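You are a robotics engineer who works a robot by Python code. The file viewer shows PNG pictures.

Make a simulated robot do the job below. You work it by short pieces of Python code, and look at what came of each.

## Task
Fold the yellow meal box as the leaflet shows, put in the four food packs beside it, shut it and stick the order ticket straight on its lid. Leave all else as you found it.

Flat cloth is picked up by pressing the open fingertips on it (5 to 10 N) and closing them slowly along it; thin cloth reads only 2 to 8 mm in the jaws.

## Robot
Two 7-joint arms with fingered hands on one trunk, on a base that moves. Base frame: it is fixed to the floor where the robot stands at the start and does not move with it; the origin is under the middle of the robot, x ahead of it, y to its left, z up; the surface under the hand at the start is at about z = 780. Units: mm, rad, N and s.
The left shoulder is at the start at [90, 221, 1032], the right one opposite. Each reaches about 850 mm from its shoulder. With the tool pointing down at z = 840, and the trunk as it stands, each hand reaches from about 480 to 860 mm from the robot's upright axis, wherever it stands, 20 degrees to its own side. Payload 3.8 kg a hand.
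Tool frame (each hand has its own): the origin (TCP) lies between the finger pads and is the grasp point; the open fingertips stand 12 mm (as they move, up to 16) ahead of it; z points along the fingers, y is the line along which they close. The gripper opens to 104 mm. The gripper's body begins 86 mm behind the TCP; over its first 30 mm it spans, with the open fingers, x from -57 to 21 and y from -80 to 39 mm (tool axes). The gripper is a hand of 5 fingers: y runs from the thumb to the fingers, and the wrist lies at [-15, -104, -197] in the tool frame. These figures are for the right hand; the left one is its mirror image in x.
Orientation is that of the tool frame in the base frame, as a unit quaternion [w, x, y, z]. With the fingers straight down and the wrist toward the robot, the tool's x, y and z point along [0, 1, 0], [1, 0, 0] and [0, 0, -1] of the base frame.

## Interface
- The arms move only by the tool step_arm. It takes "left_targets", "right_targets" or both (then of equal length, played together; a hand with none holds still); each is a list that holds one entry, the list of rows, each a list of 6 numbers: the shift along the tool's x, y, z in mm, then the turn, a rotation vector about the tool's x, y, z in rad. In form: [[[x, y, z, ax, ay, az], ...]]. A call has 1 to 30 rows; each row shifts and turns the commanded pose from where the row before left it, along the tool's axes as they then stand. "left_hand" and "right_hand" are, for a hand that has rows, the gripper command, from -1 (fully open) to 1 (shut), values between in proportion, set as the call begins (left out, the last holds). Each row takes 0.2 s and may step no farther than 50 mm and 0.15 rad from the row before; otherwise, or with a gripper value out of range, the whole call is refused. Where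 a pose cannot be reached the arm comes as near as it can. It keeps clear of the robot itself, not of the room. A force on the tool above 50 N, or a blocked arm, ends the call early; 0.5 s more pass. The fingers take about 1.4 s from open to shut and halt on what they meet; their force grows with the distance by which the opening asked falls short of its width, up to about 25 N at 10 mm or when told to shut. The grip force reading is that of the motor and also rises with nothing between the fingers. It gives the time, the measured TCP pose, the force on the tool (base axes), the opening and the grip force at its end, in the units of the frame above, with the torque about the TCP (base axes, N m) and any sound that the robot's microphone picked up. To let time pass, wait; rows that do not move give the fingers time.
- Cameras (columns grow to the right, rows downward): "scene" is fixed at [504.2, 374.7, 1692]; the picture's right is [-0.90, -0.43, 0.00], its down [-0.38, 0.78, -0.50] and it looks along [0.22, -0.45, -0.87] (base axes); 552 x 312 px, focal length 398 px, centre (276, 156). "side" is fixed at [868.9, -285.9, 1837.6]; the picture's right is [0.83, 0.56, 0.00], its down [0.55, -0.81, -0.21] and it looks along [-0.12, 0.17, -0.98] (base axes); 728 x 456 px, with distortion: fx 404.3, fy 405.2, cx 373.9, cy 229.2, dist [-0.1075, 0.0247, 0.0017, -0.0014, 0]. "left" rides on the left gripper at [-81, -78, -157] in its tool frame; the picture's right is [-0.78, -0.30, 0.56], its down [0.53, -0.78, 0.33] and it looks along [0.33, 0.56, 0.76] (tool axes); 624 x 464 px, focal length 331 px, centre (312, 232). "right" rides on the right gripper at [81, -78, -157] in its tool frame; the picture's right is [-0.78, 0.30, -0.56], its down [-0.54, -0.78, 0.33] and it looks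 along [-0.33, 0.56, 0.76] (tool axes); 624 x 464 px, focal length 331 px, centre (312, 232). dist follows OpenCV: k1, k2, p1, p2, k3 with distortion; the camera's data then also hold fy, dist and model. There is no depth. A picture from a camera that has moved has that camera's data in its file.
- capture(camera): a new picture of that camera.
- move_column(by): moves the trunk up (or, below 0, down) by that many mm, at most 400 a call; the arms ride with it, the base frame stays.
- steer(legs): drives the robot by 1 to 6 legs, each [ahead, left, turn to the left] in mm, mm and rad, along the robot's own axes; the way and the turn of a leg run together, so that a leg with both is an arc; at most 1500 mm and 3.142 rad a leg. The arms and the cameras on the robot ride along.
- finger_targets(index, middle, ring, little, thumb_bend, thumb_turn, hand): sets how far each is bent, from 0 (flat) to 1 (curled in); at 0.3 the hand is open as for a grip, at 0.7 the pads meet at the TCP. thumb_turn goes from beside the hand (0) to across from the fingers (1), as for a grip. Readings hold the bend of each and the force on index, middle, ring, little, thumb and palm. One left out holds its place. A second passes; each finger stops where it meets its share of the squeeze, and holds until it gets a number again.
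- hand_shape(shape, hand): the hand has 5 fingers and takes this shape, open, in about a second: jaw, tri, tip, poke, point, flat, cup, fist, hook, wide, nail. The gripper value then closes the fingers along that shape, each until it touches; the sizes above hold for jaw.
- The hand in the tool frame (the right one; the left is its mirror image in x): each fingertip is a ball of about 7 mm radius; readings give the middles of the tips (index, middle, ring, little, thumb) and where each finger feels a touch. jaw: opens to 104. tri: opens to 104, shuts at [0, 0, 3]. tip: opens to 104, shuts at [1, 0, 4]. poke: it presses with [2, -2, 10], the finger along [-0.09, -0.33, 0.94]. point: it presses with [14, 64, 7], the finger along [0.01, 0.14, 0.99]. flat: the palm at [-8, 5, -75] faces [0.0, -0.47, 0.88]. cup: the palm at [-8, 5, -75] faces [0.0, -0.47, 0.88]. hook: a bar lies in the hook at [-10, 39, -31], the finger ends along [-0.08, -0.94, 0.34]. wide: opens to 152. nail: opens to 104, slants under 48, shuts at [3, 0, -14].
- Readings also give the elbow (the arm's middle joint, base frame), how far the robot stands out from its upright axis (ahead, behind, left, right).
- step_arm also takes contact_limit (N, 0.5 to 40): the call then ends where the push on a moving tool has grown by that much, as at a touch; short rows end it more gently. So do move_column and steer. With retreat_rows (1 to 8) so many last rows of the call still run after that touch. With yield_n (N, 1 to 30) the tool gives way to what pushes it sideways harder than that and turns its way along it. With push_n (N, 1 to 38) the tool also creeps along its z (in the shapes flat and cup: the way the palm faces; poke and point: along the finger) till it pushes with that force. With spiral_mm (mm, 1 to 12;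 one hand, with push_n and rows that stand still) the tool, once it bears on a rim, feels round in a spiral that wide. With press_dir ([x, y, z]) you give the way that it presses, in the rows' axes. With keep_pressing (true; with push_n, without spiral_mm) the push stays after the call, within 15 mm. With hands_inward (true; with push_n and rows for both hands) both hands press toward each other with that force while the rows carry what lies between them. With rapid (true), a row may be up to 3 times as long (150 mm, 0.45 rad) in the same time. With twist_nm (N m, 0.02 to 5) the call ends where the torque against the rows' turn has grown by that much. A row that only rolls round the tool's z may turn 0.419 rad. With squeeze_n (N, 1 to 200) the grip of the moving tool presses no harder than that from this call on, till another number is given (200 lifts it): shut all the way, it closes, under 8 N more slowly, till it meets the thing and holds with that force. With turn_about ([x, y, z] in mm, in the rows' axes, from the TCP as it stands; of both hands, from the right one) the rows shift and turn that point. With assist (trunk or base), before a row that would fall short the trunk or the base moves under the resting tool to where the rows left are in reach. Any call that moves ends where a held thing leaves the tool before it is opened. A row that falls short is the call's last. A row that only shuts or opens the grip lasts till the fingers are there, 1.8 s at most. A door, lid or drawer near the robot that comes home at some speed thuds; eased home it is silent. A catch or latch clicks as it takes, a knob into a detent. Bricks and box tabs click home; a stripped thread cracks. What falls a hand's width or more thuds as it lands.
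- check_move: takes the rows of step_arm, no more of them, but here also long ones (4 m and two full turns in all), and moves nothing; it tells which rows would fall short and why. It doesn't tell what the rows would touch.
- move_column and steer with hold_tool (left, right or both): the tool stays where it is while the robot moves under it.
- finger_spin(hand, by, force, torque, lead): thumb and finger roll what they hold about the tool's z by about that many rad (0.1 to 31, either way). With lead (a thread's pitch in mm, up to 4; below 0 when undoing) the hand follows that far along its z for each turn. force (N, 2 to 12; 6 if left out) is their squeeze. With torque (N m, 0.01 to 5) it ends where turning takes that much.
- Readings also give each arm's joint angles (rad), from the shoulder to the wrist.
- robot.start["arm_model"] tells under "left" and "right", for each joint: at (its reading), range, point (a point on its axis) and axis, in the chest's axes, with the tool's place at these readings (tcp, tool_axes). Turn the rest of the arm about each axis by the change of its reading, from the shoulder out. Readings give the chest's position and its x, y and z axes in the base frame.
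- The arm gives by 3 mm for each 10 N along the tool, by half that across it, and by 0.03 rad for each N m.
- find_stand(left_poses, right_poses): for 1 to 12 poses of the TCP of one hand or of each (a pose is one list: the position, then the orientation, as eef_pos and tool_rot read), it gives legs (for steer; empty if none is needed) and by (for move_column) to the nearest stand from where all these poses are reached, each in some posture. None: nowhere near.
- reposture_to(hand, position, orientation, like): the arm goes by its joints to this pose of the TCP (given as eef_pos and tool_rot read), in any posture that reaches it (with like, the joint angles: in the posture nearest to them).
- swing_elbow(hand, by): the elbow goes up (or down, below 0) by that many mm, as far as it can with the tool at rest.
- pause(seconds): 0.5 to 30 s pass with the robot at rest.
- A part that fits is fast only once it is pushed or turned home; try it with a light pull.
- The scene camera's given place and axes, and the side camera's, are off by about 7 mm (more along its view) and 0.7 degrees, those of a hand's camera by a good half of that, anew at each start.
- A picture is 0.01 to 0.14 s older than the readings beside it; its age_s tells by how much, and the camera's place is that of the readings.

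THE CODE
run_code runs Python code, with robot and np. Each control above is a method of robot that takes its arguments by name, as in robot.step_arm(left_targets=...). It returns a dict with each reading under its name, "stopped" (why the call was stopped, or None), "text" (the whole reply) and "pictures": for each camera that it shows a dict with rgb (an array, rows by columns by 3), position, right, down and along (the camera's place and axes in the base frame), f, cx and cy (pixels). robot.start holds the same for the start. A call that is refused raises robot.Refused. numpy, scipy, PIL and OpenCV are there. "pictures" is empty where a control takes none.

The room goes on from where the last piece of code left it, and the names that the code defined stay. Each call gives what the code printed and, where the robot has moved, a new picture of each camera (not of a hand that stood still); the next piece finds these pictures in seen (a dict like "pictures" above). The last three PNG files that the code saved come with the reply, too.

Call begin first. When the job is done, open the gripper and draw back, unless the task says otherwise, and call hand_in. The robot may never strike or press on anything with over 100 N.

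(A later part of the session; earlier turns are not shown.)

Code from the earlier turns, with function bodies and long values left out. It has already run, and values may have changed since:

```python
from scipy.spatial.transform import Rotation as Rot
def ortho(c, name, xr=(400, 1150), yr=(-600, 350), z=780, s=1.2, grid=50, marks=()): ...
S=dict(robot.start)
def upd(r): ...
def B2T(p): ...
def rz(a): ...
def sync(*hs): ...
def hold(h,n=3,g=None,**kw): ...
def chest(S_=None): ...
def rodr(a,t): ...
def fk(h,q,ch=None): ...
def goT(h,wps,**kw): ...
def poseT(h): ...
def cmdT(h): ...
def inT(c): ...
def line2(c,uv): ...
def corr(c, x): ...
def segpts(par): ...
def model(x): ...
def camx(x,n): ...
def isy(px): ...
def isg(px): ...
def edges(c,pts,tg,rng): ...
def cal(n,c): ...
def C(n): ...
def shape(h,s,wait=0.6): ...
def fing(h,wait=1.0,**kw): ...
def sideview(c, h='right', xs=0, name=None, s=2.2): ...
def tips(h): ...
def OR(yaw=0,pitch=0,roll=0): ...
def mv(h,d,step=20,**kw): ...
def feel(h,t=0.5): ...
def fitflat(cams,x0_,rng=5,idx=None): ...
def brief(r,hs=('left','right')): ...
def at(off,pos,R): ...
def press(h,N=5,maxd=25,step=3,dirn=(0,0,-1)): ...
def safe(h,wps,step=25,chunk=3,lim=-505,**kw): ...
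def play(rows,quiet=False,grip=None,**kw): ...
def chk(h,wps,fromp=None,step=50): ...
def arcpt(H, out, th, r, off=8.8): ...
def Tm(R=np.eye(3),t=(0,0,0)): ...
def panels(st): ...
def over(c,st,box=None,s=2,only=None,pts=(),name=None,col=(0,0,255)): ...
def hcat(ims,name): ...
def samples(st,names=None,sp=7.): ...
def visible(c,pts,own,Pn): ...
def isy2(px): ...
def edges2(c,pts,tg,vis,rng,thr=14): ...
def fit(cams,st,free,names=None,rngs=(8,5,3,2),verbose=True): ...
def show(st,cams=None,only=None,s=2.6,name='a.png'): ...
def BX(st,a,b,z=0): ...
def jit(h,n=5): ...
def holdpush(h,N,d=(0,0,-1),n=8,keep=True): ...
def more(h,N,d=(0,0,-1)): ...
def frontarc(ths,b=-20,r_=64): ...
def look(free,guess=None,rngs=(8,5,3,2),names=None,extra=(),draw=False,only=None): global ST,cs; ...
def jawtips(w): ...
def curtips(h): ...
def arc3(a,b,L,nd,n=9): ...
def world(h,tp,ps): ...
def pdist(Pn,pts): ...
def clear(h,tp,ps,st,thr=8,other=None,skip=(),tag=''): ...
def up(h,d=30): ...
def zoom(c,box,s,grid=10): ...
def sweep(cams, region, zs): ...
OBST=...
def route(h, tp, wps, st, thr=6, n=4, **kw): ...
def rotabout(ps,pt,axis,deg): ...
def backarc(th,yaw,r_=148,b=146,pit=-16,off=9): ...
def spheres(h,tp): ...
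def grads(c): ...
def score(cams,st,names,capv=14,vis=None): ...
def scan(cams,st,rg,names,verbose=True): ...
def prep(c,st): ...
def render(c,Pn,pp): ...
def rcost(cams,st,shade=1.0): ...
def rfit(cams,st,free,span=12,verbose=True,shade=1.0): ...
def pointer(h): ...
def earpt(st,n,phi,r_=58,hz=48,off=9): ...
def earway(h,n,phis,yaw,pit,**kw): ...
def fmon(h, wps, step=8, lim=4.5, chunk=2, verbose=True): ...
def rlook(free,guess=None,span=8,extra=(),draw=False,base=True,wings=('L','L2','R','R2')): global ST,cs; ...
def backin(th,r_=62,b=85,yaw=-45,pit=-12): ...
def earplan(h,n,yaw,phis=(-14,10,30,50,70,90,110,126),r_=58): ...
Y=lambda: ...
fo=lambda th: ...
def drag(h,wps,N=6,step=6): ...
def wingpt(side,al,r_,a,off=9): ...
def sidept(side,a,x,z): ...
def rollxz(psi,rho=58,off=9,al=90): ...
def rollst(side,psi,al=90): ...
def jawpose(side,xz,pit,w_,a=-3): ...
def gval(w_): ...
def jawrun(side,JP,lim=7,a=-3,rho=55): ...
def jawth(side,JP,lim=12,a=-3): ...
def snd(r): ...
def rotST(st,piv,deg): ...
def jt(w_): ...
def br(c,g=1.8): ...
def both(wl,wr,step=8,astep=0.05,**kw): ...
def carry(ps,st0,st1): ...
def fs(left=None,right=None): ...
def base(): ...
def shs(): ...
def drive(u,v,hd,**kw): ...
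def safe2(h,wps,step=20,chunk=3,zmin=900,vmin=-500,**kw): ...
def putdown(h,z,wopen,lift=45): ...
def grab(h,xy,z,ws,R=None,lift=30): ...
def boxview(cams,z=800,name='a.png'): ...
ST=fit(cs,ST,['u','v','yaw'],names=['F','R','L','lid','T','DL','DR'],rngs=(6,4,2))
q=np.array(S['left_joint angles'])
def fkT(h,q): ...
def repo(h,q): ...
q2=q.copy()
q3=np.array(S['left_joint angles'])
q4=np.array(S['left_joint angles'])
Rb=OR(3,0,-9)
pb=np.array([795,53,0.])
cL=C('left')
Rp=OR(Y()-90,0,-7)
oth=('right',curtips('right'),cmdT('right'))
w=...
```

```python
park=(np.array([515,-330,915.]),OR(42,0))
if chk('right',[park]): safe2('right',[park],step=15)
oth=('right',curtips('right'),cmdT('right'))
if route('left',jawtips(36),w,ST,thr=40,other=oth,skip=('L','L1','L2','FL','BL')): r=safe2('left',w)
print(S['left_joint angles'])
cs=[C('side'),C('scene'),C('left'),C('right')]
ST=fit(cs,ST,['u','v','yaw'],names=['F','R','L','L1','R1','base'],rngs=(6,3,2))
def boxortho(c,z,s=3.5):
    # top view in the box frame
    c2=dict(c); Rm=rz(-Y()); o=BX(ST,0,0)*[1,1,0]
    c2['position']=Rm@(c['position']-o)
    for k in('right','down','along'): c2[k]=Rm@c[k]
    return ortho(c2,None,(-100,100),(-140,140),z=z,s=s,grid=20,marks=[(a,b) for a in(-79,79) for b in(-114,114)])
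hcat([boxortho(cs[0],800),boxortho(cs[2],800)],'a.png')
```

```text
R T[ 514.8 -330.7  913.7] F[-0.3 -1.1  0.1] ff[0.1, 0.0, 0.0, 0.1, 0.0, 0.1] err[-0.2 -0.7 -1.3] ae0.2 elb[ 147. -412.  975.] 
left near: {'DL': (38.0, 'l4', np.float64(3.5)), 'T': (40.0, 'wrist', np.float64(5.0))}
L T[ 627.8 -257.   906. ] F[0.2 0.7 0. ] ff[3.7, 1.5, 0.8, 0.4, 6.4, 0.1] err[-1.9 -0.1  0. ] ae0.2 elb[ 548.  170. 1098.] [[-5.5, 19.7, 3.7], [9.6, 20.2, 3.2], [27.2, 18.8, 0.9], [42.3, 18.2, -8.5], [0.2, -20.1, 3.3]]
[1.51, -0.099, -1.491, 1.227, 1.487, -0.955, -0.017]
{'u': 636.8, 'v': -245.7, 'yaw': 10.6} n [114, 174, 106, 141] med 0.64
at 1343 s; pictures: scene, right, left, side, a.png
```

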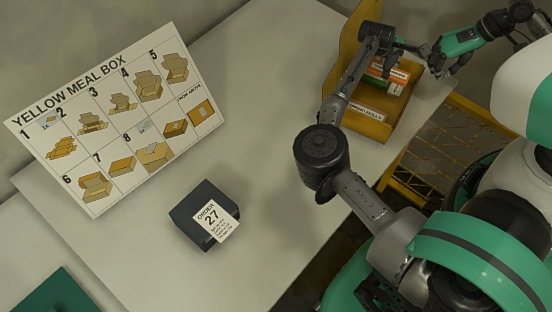

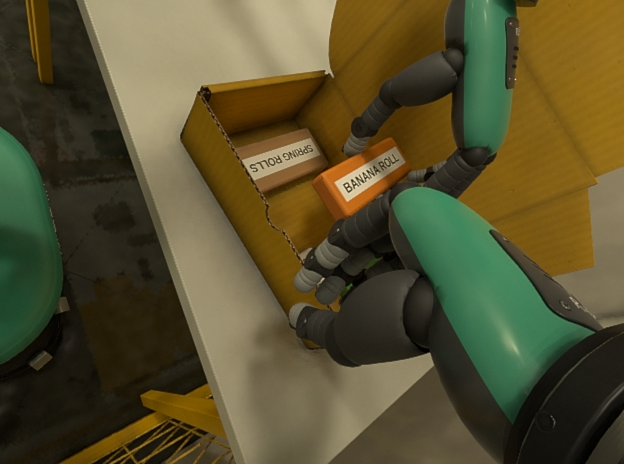

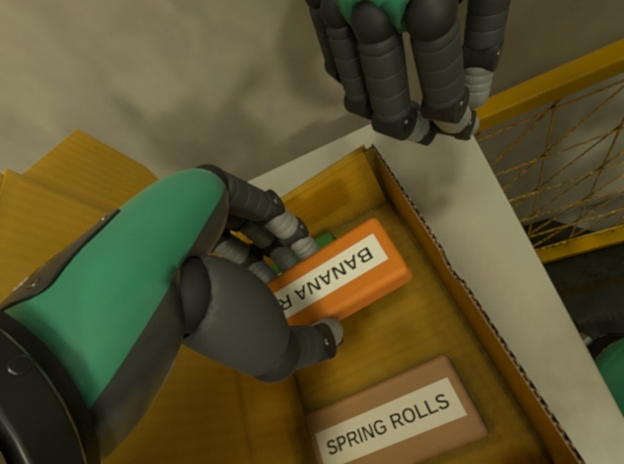

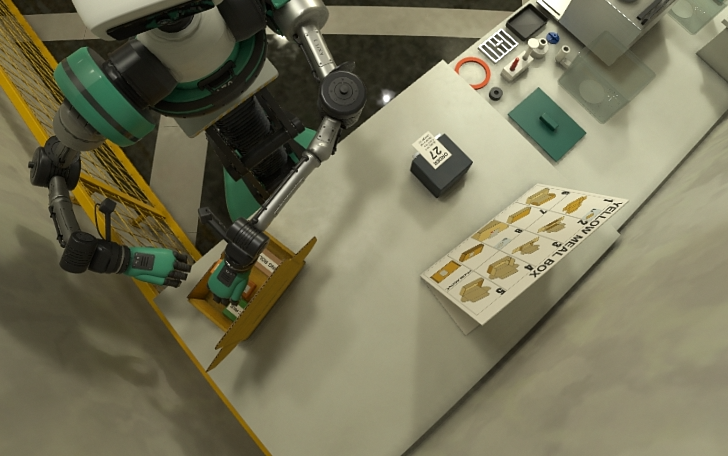

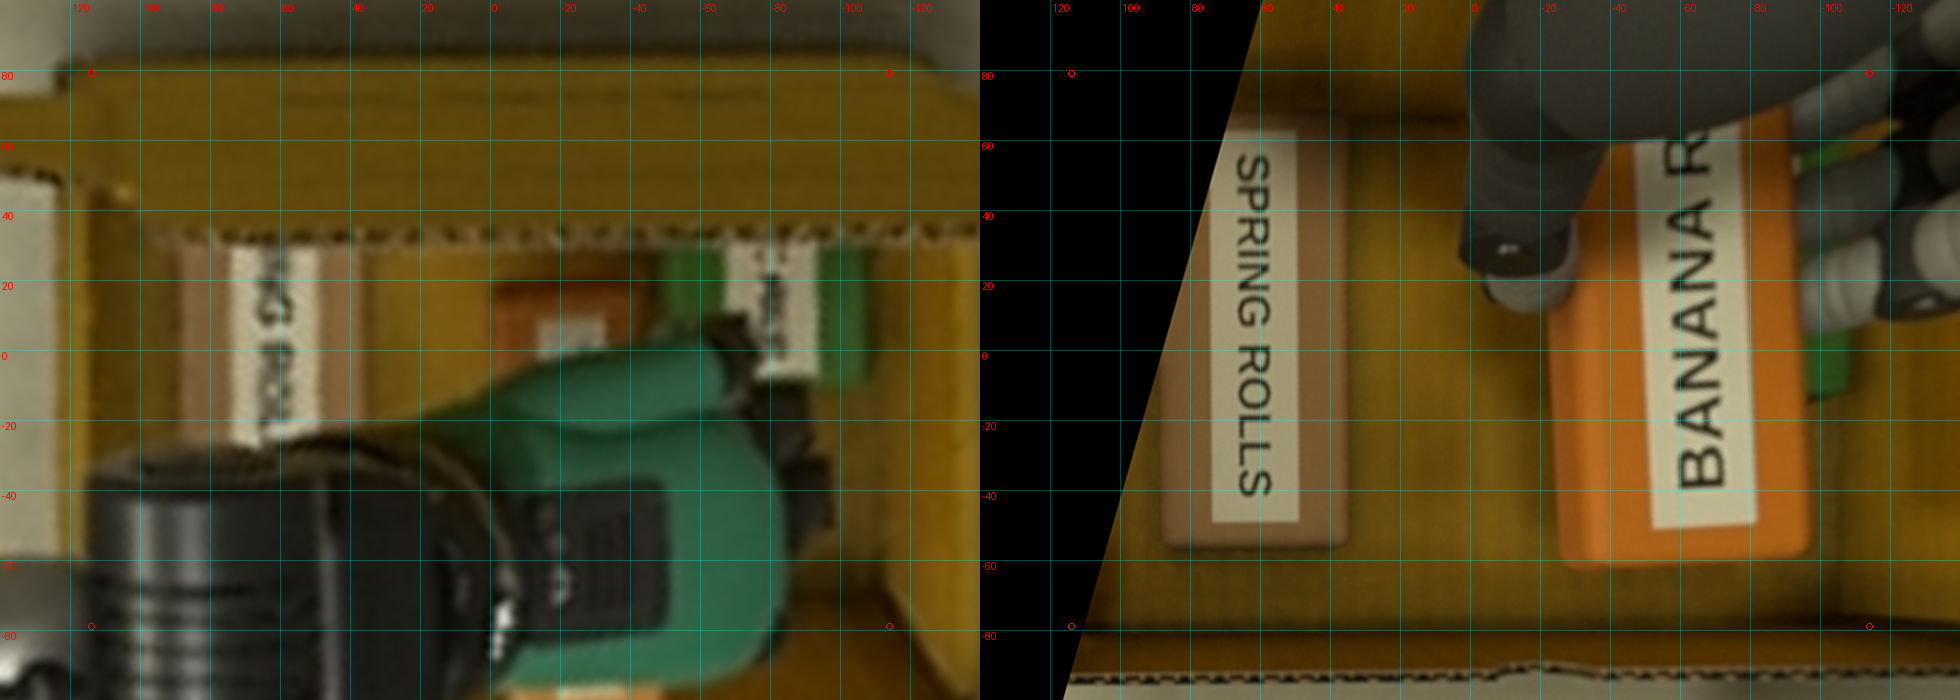

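```python
Rp=OR(Y()-90,0,-7)
ok=fmon('left',[(BX(ST,4,-6,100),Rp),(BX(ST,5,-6,36),Rp)],step=10,lim=9)
if ok:
    putdown('left',797,45,lift=0)
    p,R=cmdT('left')
    ok=fmon('left',[(p+[0,0,30],R),(BX(ST,-8,0,118),OR(Y()-90,0))],step=12,lim=3)
    if ok: safe2('left',[(BX(ST,-8,119.5,118),OR(Y()-90,0))])
cs=[C('side'),C('scene'),C('left'),C('right')]
ST=fit(cs,ST,['u','v','yaw'],names=['F','R','L','L1','R1','base'],rngs=(6,3,2))
hcat([boxortho(cs[0],800),boxortho(cs[2],800)],'a.png')
```

```text
left forces [6.4, 6.4, 6.5, 6.5, 6.6]
L T[ 641.9 -251.7  804.1] F[-0.3  0.2 -0.9] ff[3.5, 1.6, 0.9, 0.6, 6.8, 0.1] err[0. 0. 0.] ae0.0 elb[ 537.  158. 1052.] [[-6.0, 19.5, 3.6], [10.3, 19.7, 4.1], [27.4, 18.9, 0.7], [43.0, 17.9, -9.3], [-0.1, -19.8, 3.0]]
  STOP: stopped in row 4 (left hand): the force on the tool changed by as much as was asked; the commanded pose now lies on the row's line, as far along as the tool got {}
down at [ 641.8 -251.8  804.1] [-0.3 -0.4 -0.4] [3.5, 1.8, 0.9, 0.6, 6.8, 0.0]
open 43.5 [0.0, 0.4, 0.0, 0.0, 0.0, 0.1] []
left forces [0.1, 0.1, 0.1, 0.1, 0.0]
L T[ 608.9 -130.6  899.1] F[ 0.  -0.1  0.7] ff[0.0, 0.1, 0.0, 0.0, 0.1, 0.0] err[ 1.9 -0.8  0.1] ae0.3 elb[ 554.  302. 1098.] 
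{'u': 637.9, 'v': -246.6, 'yaw': 11.1} n [173, 195, 171, 137] med 0.46
at 1358 s; pictures: scene, left, side, a.png
```

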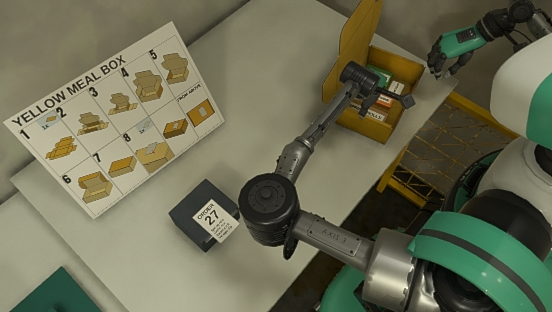

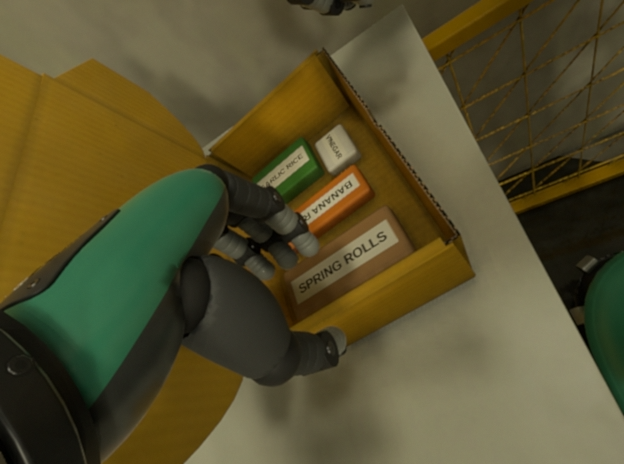

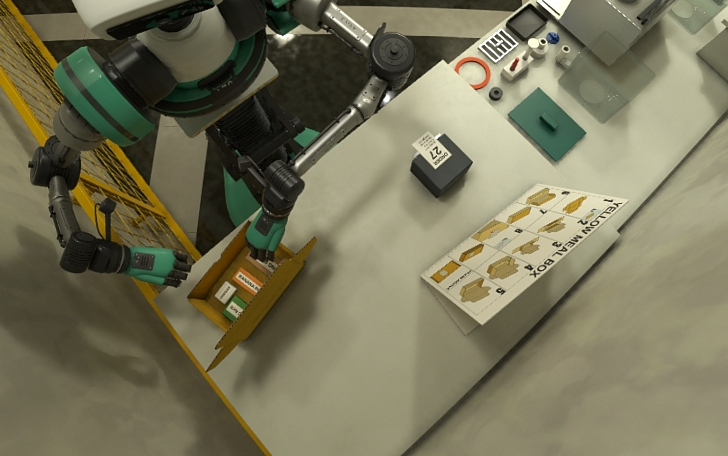

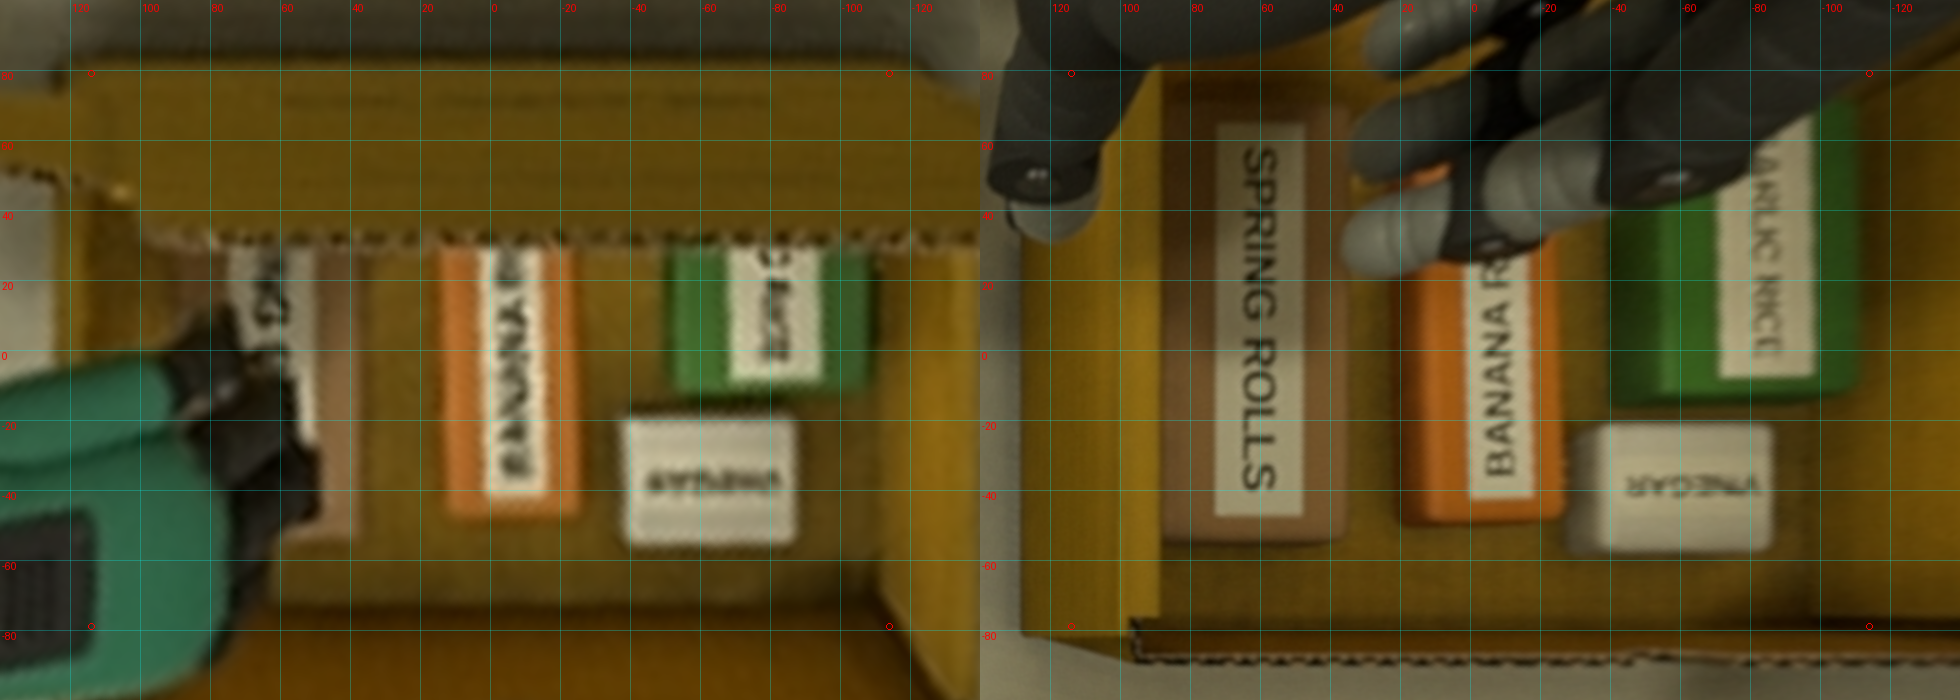

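```python
Rn=OR(Y()-90,0); pin=(BX(ST,3,119.5,48),Rn)
st1=dict(ST,u=665,v=-25,yaw=0)
w=[(BX(ST,3,119.5,110),Rn),pin]
clear('left',jawtips(8),carry(pin,ST,st1),st1,thr=30,skip=('L','L1','L2','FL','BL'))
if route('left',jawtips(36),w,ST,thr=5) and chk('left',w+[carry(pin,ST,st1)]):
    goT('left',w[:1],step=20,g=gval(36),quiet=True); hold('left',2,quiet=True)
    ok=fmon('left',w[1:],step=10,lim=3)
    if ok:
        for w_ in (20,6): r=hold('left',4,g=gval(w_),quiet=True); print(r['left_width'],r['left_finger forces'])
        p0=cmdT('left'); F=[]
        for t in np.linspace(0,1,5)[1:]:
            s_=dict(ST,**{k:ST[k]+(st1[k]-ST[k])*t for k in('u','v','yaw')})
            r=goT('left',[carry(p0,ST,s_)],step=10,quiet=True); F.append(B2T(r['left_contact_force']).round(1).tolist())
            if r['stopped']: break
        print(F); ST=st1
cs=[C('side'),C('scene')]
ST=fit(cs,ST,['u','v','yaw'],names=['F','R','L','lid','T','DL','DR'],rngs=(14,8,4,2))
show(ST,cs)
```

```text
l reach 431 
left forces [0.1, 0.1, 0.1, 0.1]
19.4 [0.0, 0.0, 0.0, 0.0, 0.1, 0.0]
7.8 [2.8, 1.2, 0.8, 1.7, 5.5, 0.1]
[[0.7, -1.0, 0.1], [0.1, -1.0, -0.2], [-0.2, -1.4, 0.1], [-0.3, -1.9, 1.7]]
{'u': 669.4, 'v': -27.8, 'yaw': 3.0} n [201, 258] med 0.57
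at 1373 s; pictures: scene, left, side, a.png
```

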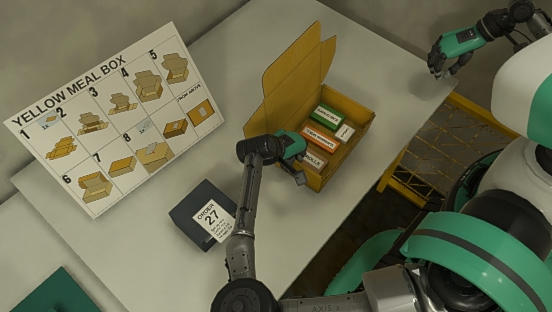

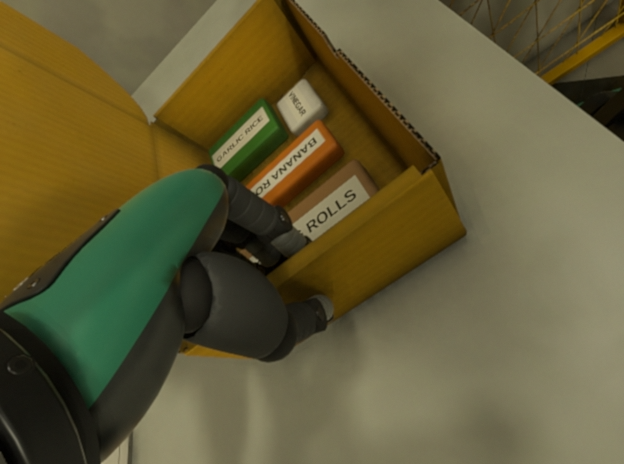

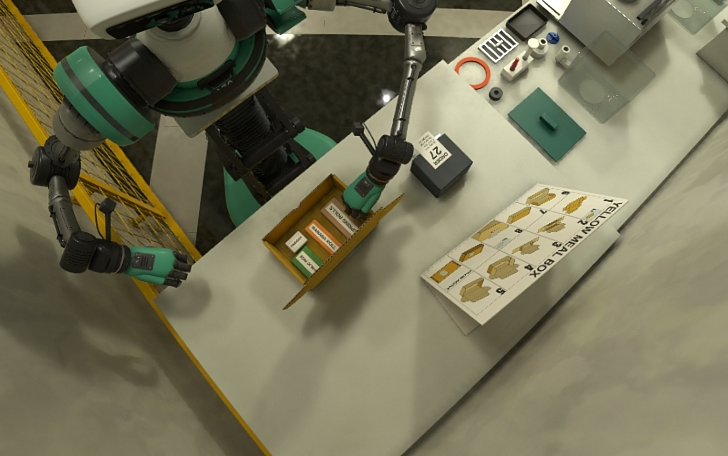

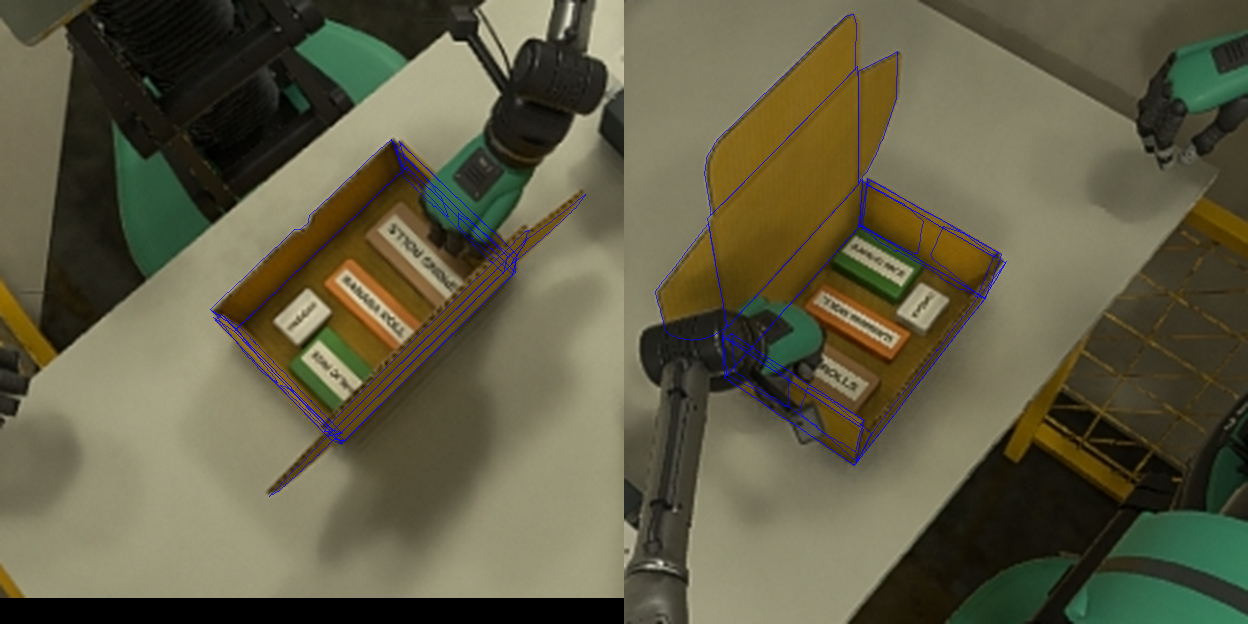

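```python
r=drive(195,-15,0,hold_tool='left') if False else None
w=[(np.array([540,-280,935.]),OR(30,5))]
if route('right',curtips('right'),w,ST,thr=30): safe2('right',w)
pointer('right'); IDR=np.array(S['right_fingertips'][0]); tr=curtips('right')
oth=('left',curtips('left'),cmdT('left'))
for ya,pi in [(0,20),(0,30),(-15,25),(15,30)]:
    for b_ in (-64,-50):
        clear('right',tr,at(IDR,BX(ST,29,b_,28),OR(Y()+ya,pi)),ST,thr=15,other=oth,tag=f'{ya},{pi},{b_}')
```

```text
R T[ 540.5 -280.3  934.5] F[-0.7 -1.  -0.6] ff[0.0, 0.0, 0.0, 0.0, 0.0, 0.0] err[ 0.5 -0.3 -0.5] ae0.4 elb[ 194. -450. 1010.] 
right [0.0, 1.0, 1.0, 1.0, 0.98, 0.87] [[11.8, 96.5, -25.1], [-8.7, -7.0, -56.6], [-24.8, -8.6, -62.3], [-37.2, -10.3, -66.0], [17.8, 30.0, -27.2]]
0,20,-64 r reach 351 F:t4:10 FR:l4:0 R:l3:-2 R1:l4:-9 R2:l4:-9
0,20,-50 r reach 354 F:t4:10 FR:l4:14 R:l3:11 R1:l3:4 R2:l3:4
0,30,-64 r reach 385 FR:l4:9 R:l4:4 R1:l4:1 R2:l4:1
0,30,-50 r reach 388 R:l3:15 R1:l4:8 R2:l4:8
-15,25,-64 r reach 370 R:l3:14 R1:l3:7 R2:l3:7
-15,25,-50 r reach 374 
15,30,-64 r reach 392 FR:r5:2 BR:r3:14 R:r5:-2 R1:r4:-9 R2:r4:-9
15,30,-50 r reach 394 FR:l5:13 R:l4:4 R1:l4:1 R2:l4:1
at 1378 s; pictures: scene, right, side
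```

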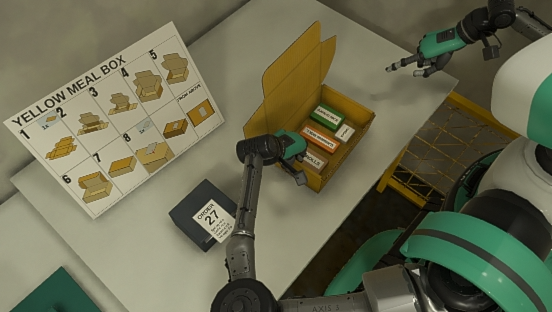

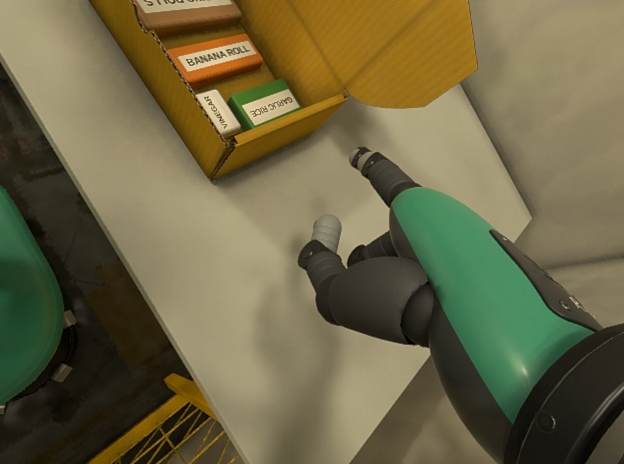

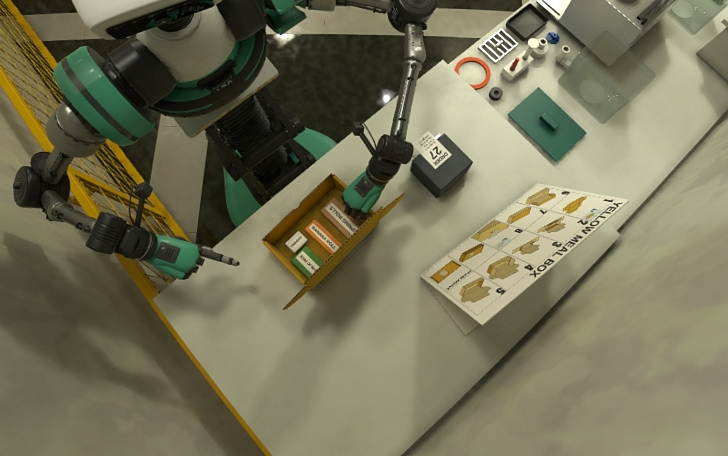

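```python
Rr=OR(Y()-15,22)
w=[at(IDR,BX(ST,0,-130,135),OR(10,15)),at(IDR,BX(ST,22,-55,110),Rr),at(IDR,BX(ST,29,-61,38),Rr)]
if route('right',tr,w,ST,thr=5,other=oth):
    r=safe2('right',w,step=15)
    if not r['stopped']:
        press('right',4,maxd=15)
        p,R=cmdT('right'); drag('right',[(p+rz(Y())@np.array([0,15.,0]),R)],N=4.5,step=4)
        up('right',25)
cs=[C('side'),C('scene'),C('left'),C('right')]
ST=fit(cs,ST,['u','v','yaw'],names=['F','R','L','L1','R1','base'],rngs=(6,3,2))
hcat([boxortho(cs[0],800),boxortho(cs[2],800)],'a.png')
```

```text
swing down [ 243. -471. 1038.]
R T[601.5 -76.9 834. ] F[ 0.5 -0.2 -0.2] ff[0.0, 0.0, 0.1, 0.1, 0.0, 0.0] err[-1.   1.3  2.1] ae0.4 elb[ 437. -383. 1018.] 
R T[601.3 -75.8 820.2] F[ 0.1 -0.9  0.8] ff[1.3, 0.0, 0.0, 0.0, 0.0, 0.0] err[0. 0. 0.] ae0.0 elb[ 435. -383. 1016.] [[11.6, 98.2, -19.9], None, None, None, None]
  STOP: stopped in row 5 (right hand): the force on the tool changed by as much as was asked; the commanded pose now lies on the row's line, as far along as the tool go {}
right pressing [ 1.3 -0.6  6. ] [5.9, 0.0, 0.0, 0.0, 0.0, 0.0] [[11.2, 97.1, -18.8], None, None, None, None]
[[702.5, -85.6, 807.0], [615.7, -89.1, 874.8], [612.9, -105.0, 880.6], [610.1, -117.1, 884.5], [644.9, -67.7, 834.5]]
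R T[604.6 -62.9 816.6] F[ 1.5 -2.   8.6] ff[8.0, 0.0, 0.0, 0.0, 0.1, 0.0] err[0. 0. 0.] ae0.0 elb[ 443. -374. 1009.] [[16.6, 99.1, -22.5], None, None, None, None]
{'u': 669.1, 'v': -26.5, 'yaw': 3.1} n [129, 173, 166, 76] med 0.46
at 1395 s; pictures: scene, right, side, a.png
```

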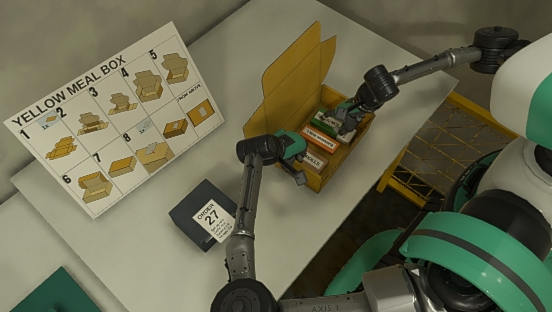

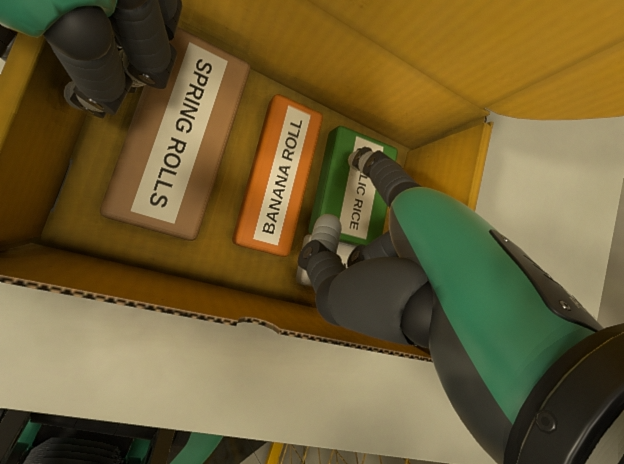

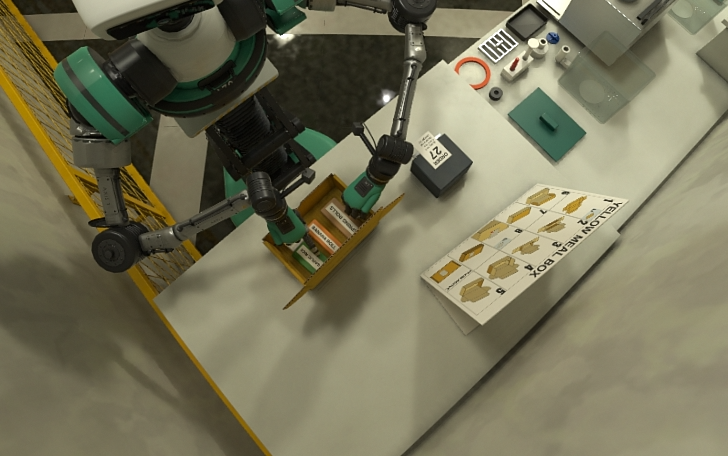

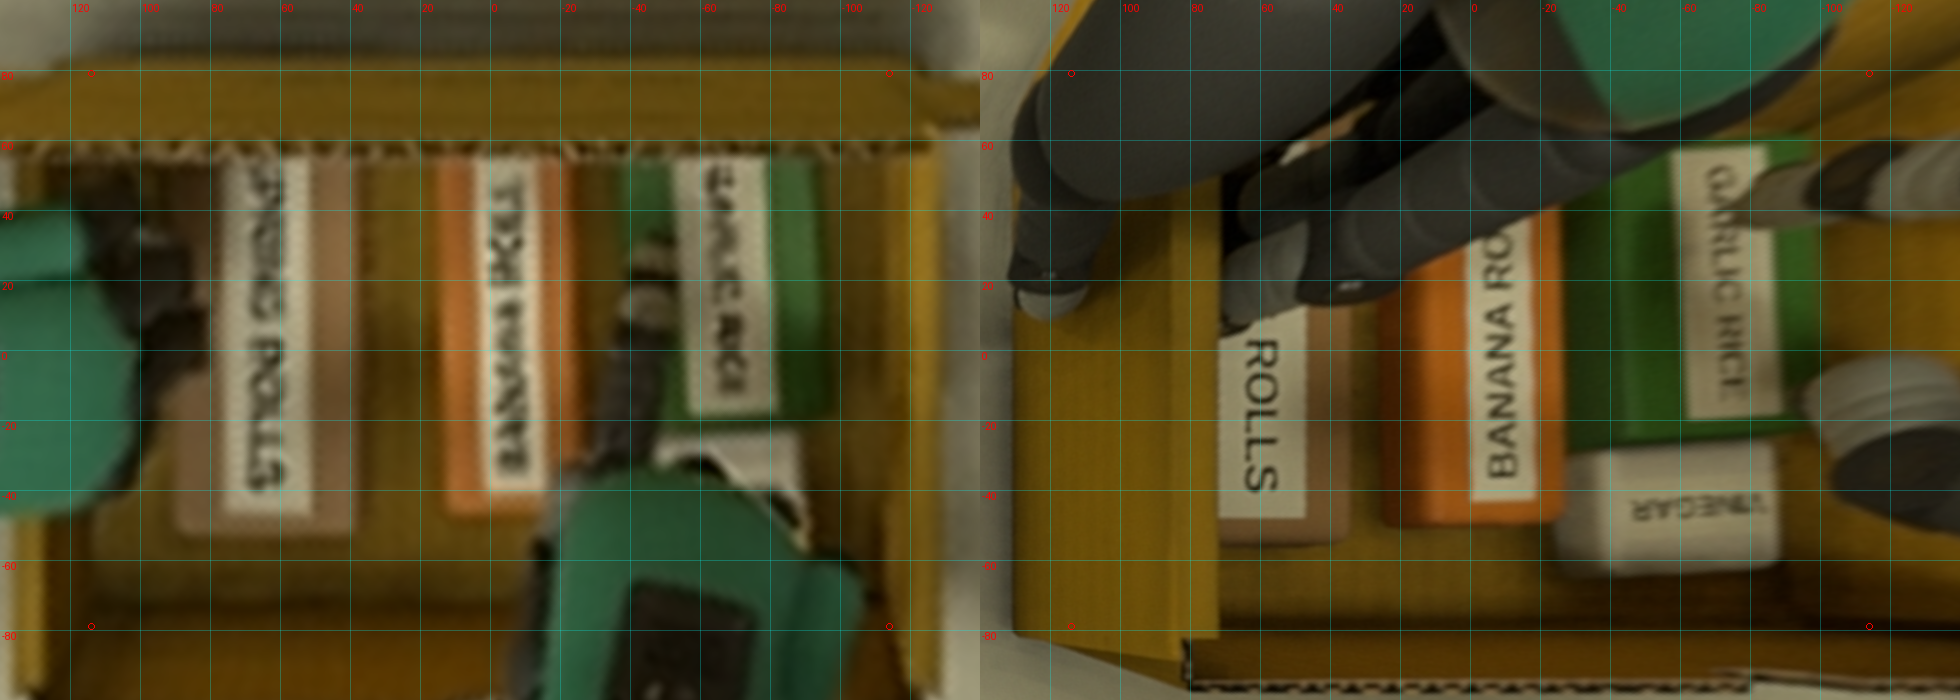

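```python
w=[at(IDR,BX(ST,20,-45,110),Rr),at(IDR,BX(ST,-10,-60,190),OR(5,15))]
if route('right',tr,w,ST,thr=5,other=oth): r=safe2('right',w,step=15)
shape('right','jaw'); hold('right',3,g=-1,quiet=True)
r=hold('left',5,g=gval(36),quiet=True)
p,R=cmdT('left'); ok=fmon('left',[(p+[0,0,70],R)],step=12,lim=3)
w=[(BX(ST,-70,230,150),OR(-65,-15))]
if route('left',jawtips(36),w,ST,thr=15): safe2('left',w)
pointer('left'); IDL=np.array(S['left_fingertips'][0]); tl=curtips('left')
cs=[C('side'),C('scene'),C('left'),C('right')]
ST=fit(cs,ST,['u','v','yaw'],names=['R','L','L1','R1','base'],rngs=(6,3,2))
ST=rfit(cs,ST,['F','B','lid','T','DL','DR'],span=8)
show(ST,cs,s=2)
```

```text
R T[ 565.8 -106.3  971.7] F[-0.8 -0.2 -0.5] ff[0.0, 0.0, 0.1, 0.0, 0.1, 0.1] err[ 1.7  1.1 -0. ] ae1.6 elb[ 431. -417. 1080.] 
left forces [0.1, 0.1, 0.1]
L T[586.2 197.9 932.4] F[ 0.3 -0.5 -0.9] ff[0.0, 0.1, 0.0, 0.0, 0.0, 0.0] err[-0.4 -1.4  1.4] ae0.2 elb[ 275.  535. 1160.] 
left [0.0, 1.0, 1.0, 1.0, 0.99, 0.87] [[-12.0, 96.3, -25.3], [10.2, -7.6, -58.0], [24.6, -10.2, -62.9], [37.0, -9.7, -67.0], [-18.6, 31.4, -26.8]]
{'u': 669.4, 'v': -26.0, 'yaw': 2.9} n [116, 137, 143, 101] med 0.36
{'F': 85.9, 'B': 84.3, 'lid': 1.1, 'T': 1.1, 'DL': -2.9, 'DR': 2.1}
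at 1420 s; pictures: scene, right, left, side
```

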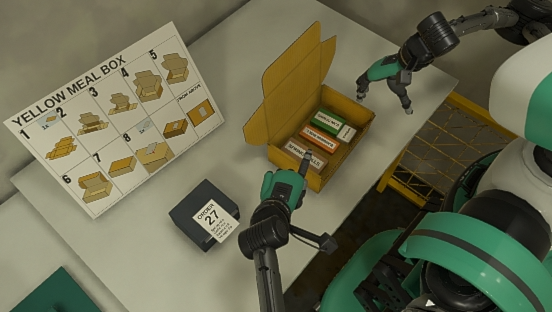

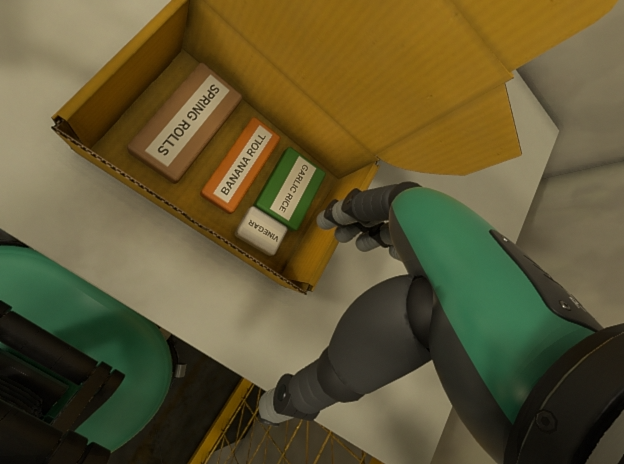

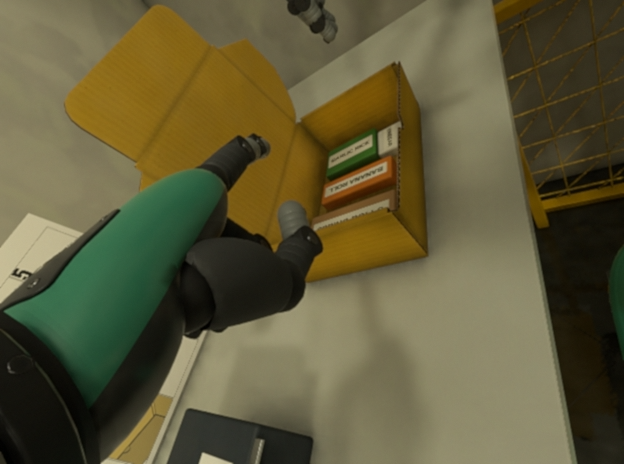

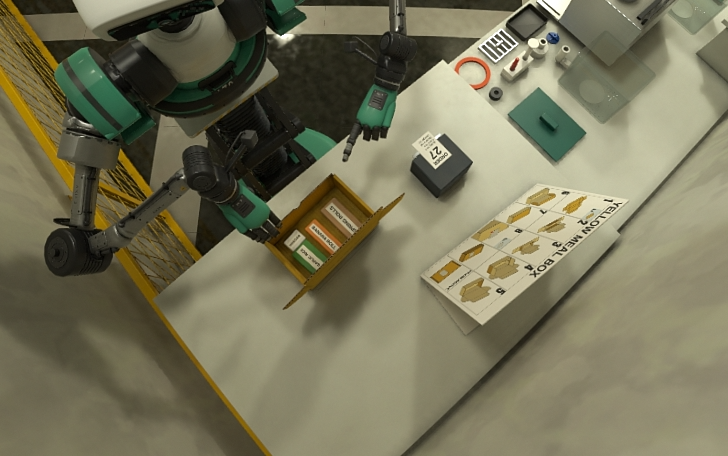

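```python
def ppt(st,name,x,y,off):
    M=panels(st)[name][0]; return M[:3,:3]@np.array([x,y,off],float)+M[:3,3]
JM=jawtips(104)[1]
print(ppt(ST,'lid',154.5,0,0),ppt(ST,'T',71.5,0,0))
Rl=OR(Y()-50,-25); sup=at(IDL,ppt(ST,'lid',116,58,10),Rl)
clear('left',tl,sup,ST,thr=25,tag='sup')
TP=[(-12,8),(0,8),(15,5),(30,0),(45,-5),(60,-10),(75,-15),(90,-20),(98,-22)]
def tuckpose(st,tau,pit,r=50,b=-12): return at(JM,ppt(dict(st,T=tau),'T',r,b,-9),OR(st['yaw'],pit))
for tau,pit in TP:
    s_=dict(ST,T=max(tau,ST['T']))
    clear('right','jaw',tuckpose(ST,tau,pit),s_,thr=25,tag=tau,other=('left',tl,sup)); 
    if tau>70: clear('left',tl,sup,s_,thr=25,tag='  sup')
p0=tuckpose(ST,-12,8)
wr=[(BX(ST,-50,-30,290),OR(Y(),10)),(BX(ST,-10,-10,335),OR(Y(),8)),(p0[0]+[0,0,52],p0[1]),p0]
print(route('right','jaw',wr,ST,thr=12,other=('left',tl,sup)),chk('right',wr+[tuckpose(ST,*x) for x in TP]))
wl=[at(IDL,ppt(ST,'lid',116,90,60),Rl),sup]
print(route('left',tl,wl,ST,thr=8))
```

```text
[ 769.93  -20.84 1012.11] [ 774.32  -20.61 1083.48]
sup l reach 344 lid:i8:2 DL:l3:13
-12 r reach 458 T:i6:10
0 r reach 450 T:i6:0
15 r reach 426 T:i8:1
30 r reach 393 T:i8:1
45 r reach 362 T:m8:1
60 r reach 333 T:m8:1
75 r reach 309 T:m8:1
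  sup l reach 344 lid:i8:2 DL:l3:13
90 r reach 291 T:m8:1
  sup l reach 344 lid:i8:2 T:i2:16 DL:l3:13
98 r reach 286 T:m8:1
  sup l reach 344 lid:i8:2 T:i2:9 DL:l3:13
right near: {'T': (10.0, 'i8', np.float64(3.5))}
True True
left near: {'lid': (2.0, 'i8', np.float64(2.0))}
True
at 1423 s; pictures: scene, side
```

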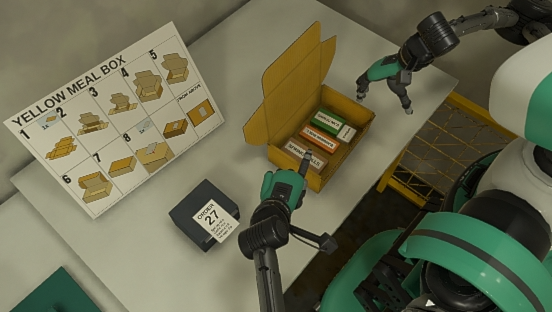

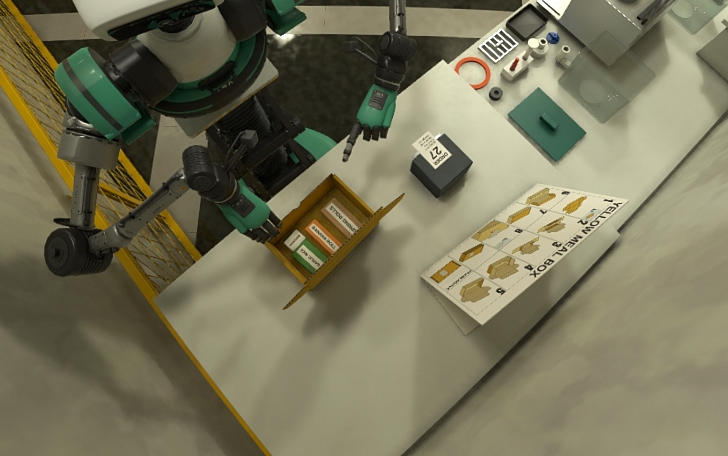

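```python
r=drive(165,15,base()[2],hold_tool='both')
sup=at(IDL,ppt(ST,'lid',114,25,10),Rl)
def tuckpose(st,tau,pit,r=50,b=12): return at(JM,ppt(dict(st,T=tau),'T',r,b,-9),OR(st['yaw'],pit))
for tau,pit in TP[::2]:
    s_=dict(ST,T=max(tau,ST['T']))
    clear('right','jaw',tuckpose(ST,tau,pit),s_,thr=30,tag=tau,other=('left',tl,sup)); 
    if tau>70: clear('left',tl,sup,s_,thr=25,tag='  sup')
p0=tuckpose(ST,-12,8)
wr=[(BX(ST,-50,-30,290),OR(Y(),10)),(BX(ST,-10,10,335),OR(Y(),8)),(p0[0]+[0,0,52],p0[1]),p0]
wl=[at(IDL,ppt(ST,'lid',114,70,60),Rl),sup]
if route('right','jaw',wr,ST,thr=8) and route('left',tl,wl,ST,thr=8,other=('right','jaw',p0)):
    r=safe2('right',wr,step=18)
    if not r['stopped']: fmon('left',wl,step=10,lim=2)
cs=[C('side'),C('scene'),C('left'),C('right')]
show(ST,cs,s=2)
```

```text
stopped None None [] [168.   14.   -2.8] [array([ 226.,  233., 1151.]), array([ 204., -209., 1151.])]
L T[589.2 199.8 932. ] F[ 0.8 -0.9 -0.1] ff[0.0, 0.0, 0.0, 0.1, 0.0, 0.0] err[0. 0. 0.] ae0.0 elb[ 265.  524. 1148.] 
R T[ 567.8 -105.7  969.1] F[-0.2 -0.9 -0.1] ff[0.1, 0.1, 0.0, 0.0, 0.0, 0.1] err[0. 0. 0.] ae0.0 elb[ 406. -412. 1081.] 
-12 r reach 510 T:i6:10
15 r reach 478 T:i8:1
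45 r reach 415 T:m8:1
75 r reach 364 T:m8:1
  sup l reach 392 lid:i8:2 T:palm:23 DL:l3:11
98 r reach 341 T:m8:1
  sup l reach 392 lid:i8:2 T:palm:1 DL:l3:11
left near: {'lid': (2.0, 'i8', np.float64(2.0))}
R T[ 735.     0.2 1070. ] F[-0.2  1.  -0.2] ff[0.1, 0.1, 0.1, 0.1, 0.0, 0.1] err[ 1.5 -0.1  0.4] ae0.3 elb[ 489. -280. 1174.] 
left forces [0.1, 0.1, 0.1, 0.1, 0.1, 0.1, 0.1, 0.1, 0.1, 0.3]
at 1451 s; pictures: scene, right, left, side
```

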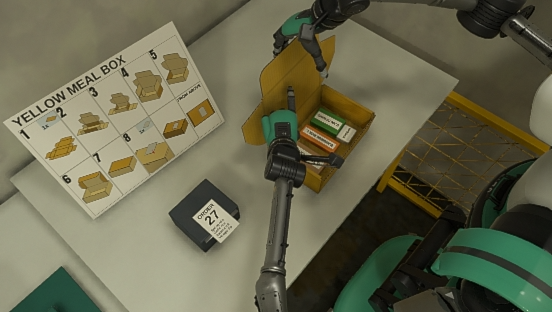

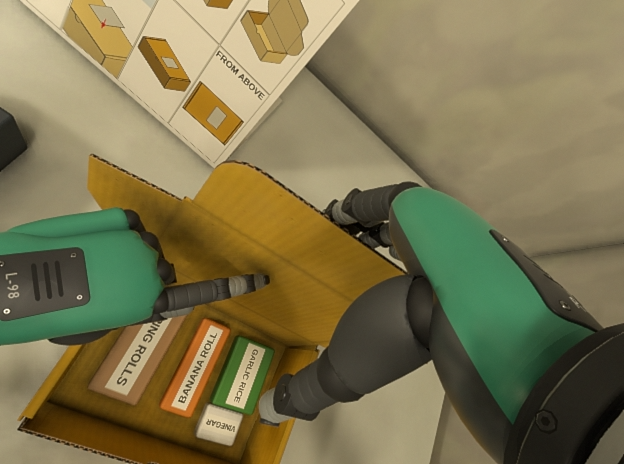

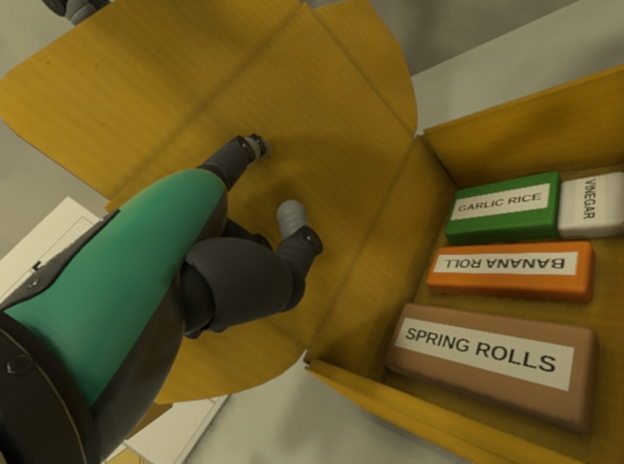

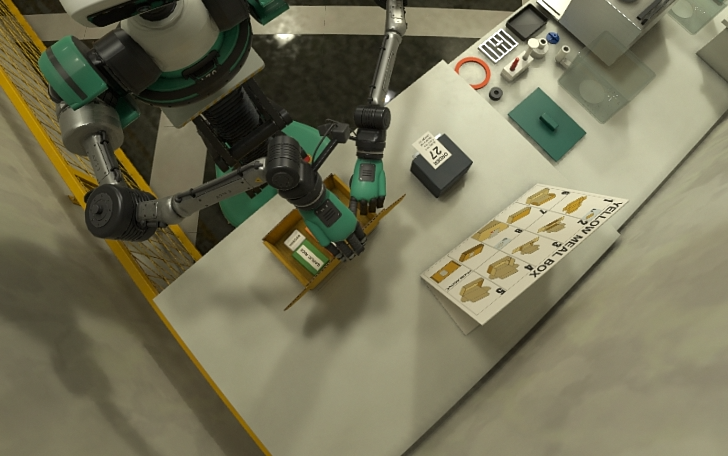

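```python
def rep(tag=''):
    print(tag,'L',S['left_finger forces'],B2T(S['left_contact_force']).round(1),'R',S['right_finger forces'],B2T(S['right_contact_force']).round(1),'elb',B2T(S['right_elbow']).round())
for tau,pit in TP[1:6]:
    r=goT('right',[tuckpose(ST,tau,pit)],step=6,astep=0.06,quiet=True); rep(tau)
    if r['stopped'] or max(S['left_finger forces']+S['right_finger forces'])>7: break
ST0=dict(ST)
cs=[C('side'),C('scene'),C('left'),C('right')]
ST=fit(cs,ST,['u','v','yaw'],names=['R','L','L1','R1','base','F'],rngs=(8,4,2))
ST=rfit(cs,dict(ST,T=55),['lid','T'],span=10)
show(ST,cs[:2])
```

```text
0 L [2.6, 0.0, 0.0, 0.0, 0.0, 0.1] [-3.3  1.  -0.7] R [1.5, 0.1, 0.0, 0.1, 0.1, 0.0] [ 1.4 -0.5  0.4] elb [ 489. -281. 1174.]
15 L [2.9, 0.0, 0.1, 0.0, 0.0, 0.0] [-2.6 -0.3  0.1] R [2.0, 0.0, 0.0, 0.0, 0.0, 0.0] [ 1.8 -0.3  1.1] elb [ 484. -302. 1175.]
30 L [4.2, 0.0, 0.0, 0.1, 0.0, 0.0] [-3.7 -0.6 -2.4] R [3.6, 0.0, 0.1, 0.0, 0.0, 0.0] [ 2.9 -0.5  1.3] elb [ 482. -314. 1166.]
45 L [5.1, 0.0, 0.1, 0.0, 0.0, 0.1] [-5.8 -0.3 -3.1] R [4.1, 0.1, 0.0, 0.0, 0.0, 0.1] [4.  0.7 2. ] elb [ 473. -330. 1161.]
60 L [4.3, 0.0, 0.0, 0.1, 0.0, 0.0] [-2.6 -0.8 -3.6] R [3.9, 0.1, 0.0, 0.1, 0.0, 0.1] [2.5 0.7 2.9] elb [ 466. -340. 1150.]
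{'u': 666.8, 'v': -27.3, 'yaw': 5.5} n [12, 24, 46, 15] med 0.63
{'lid': 5.5, 'T': 48.4}
at 1462 s; pictures: scene, right, side, a.png
```

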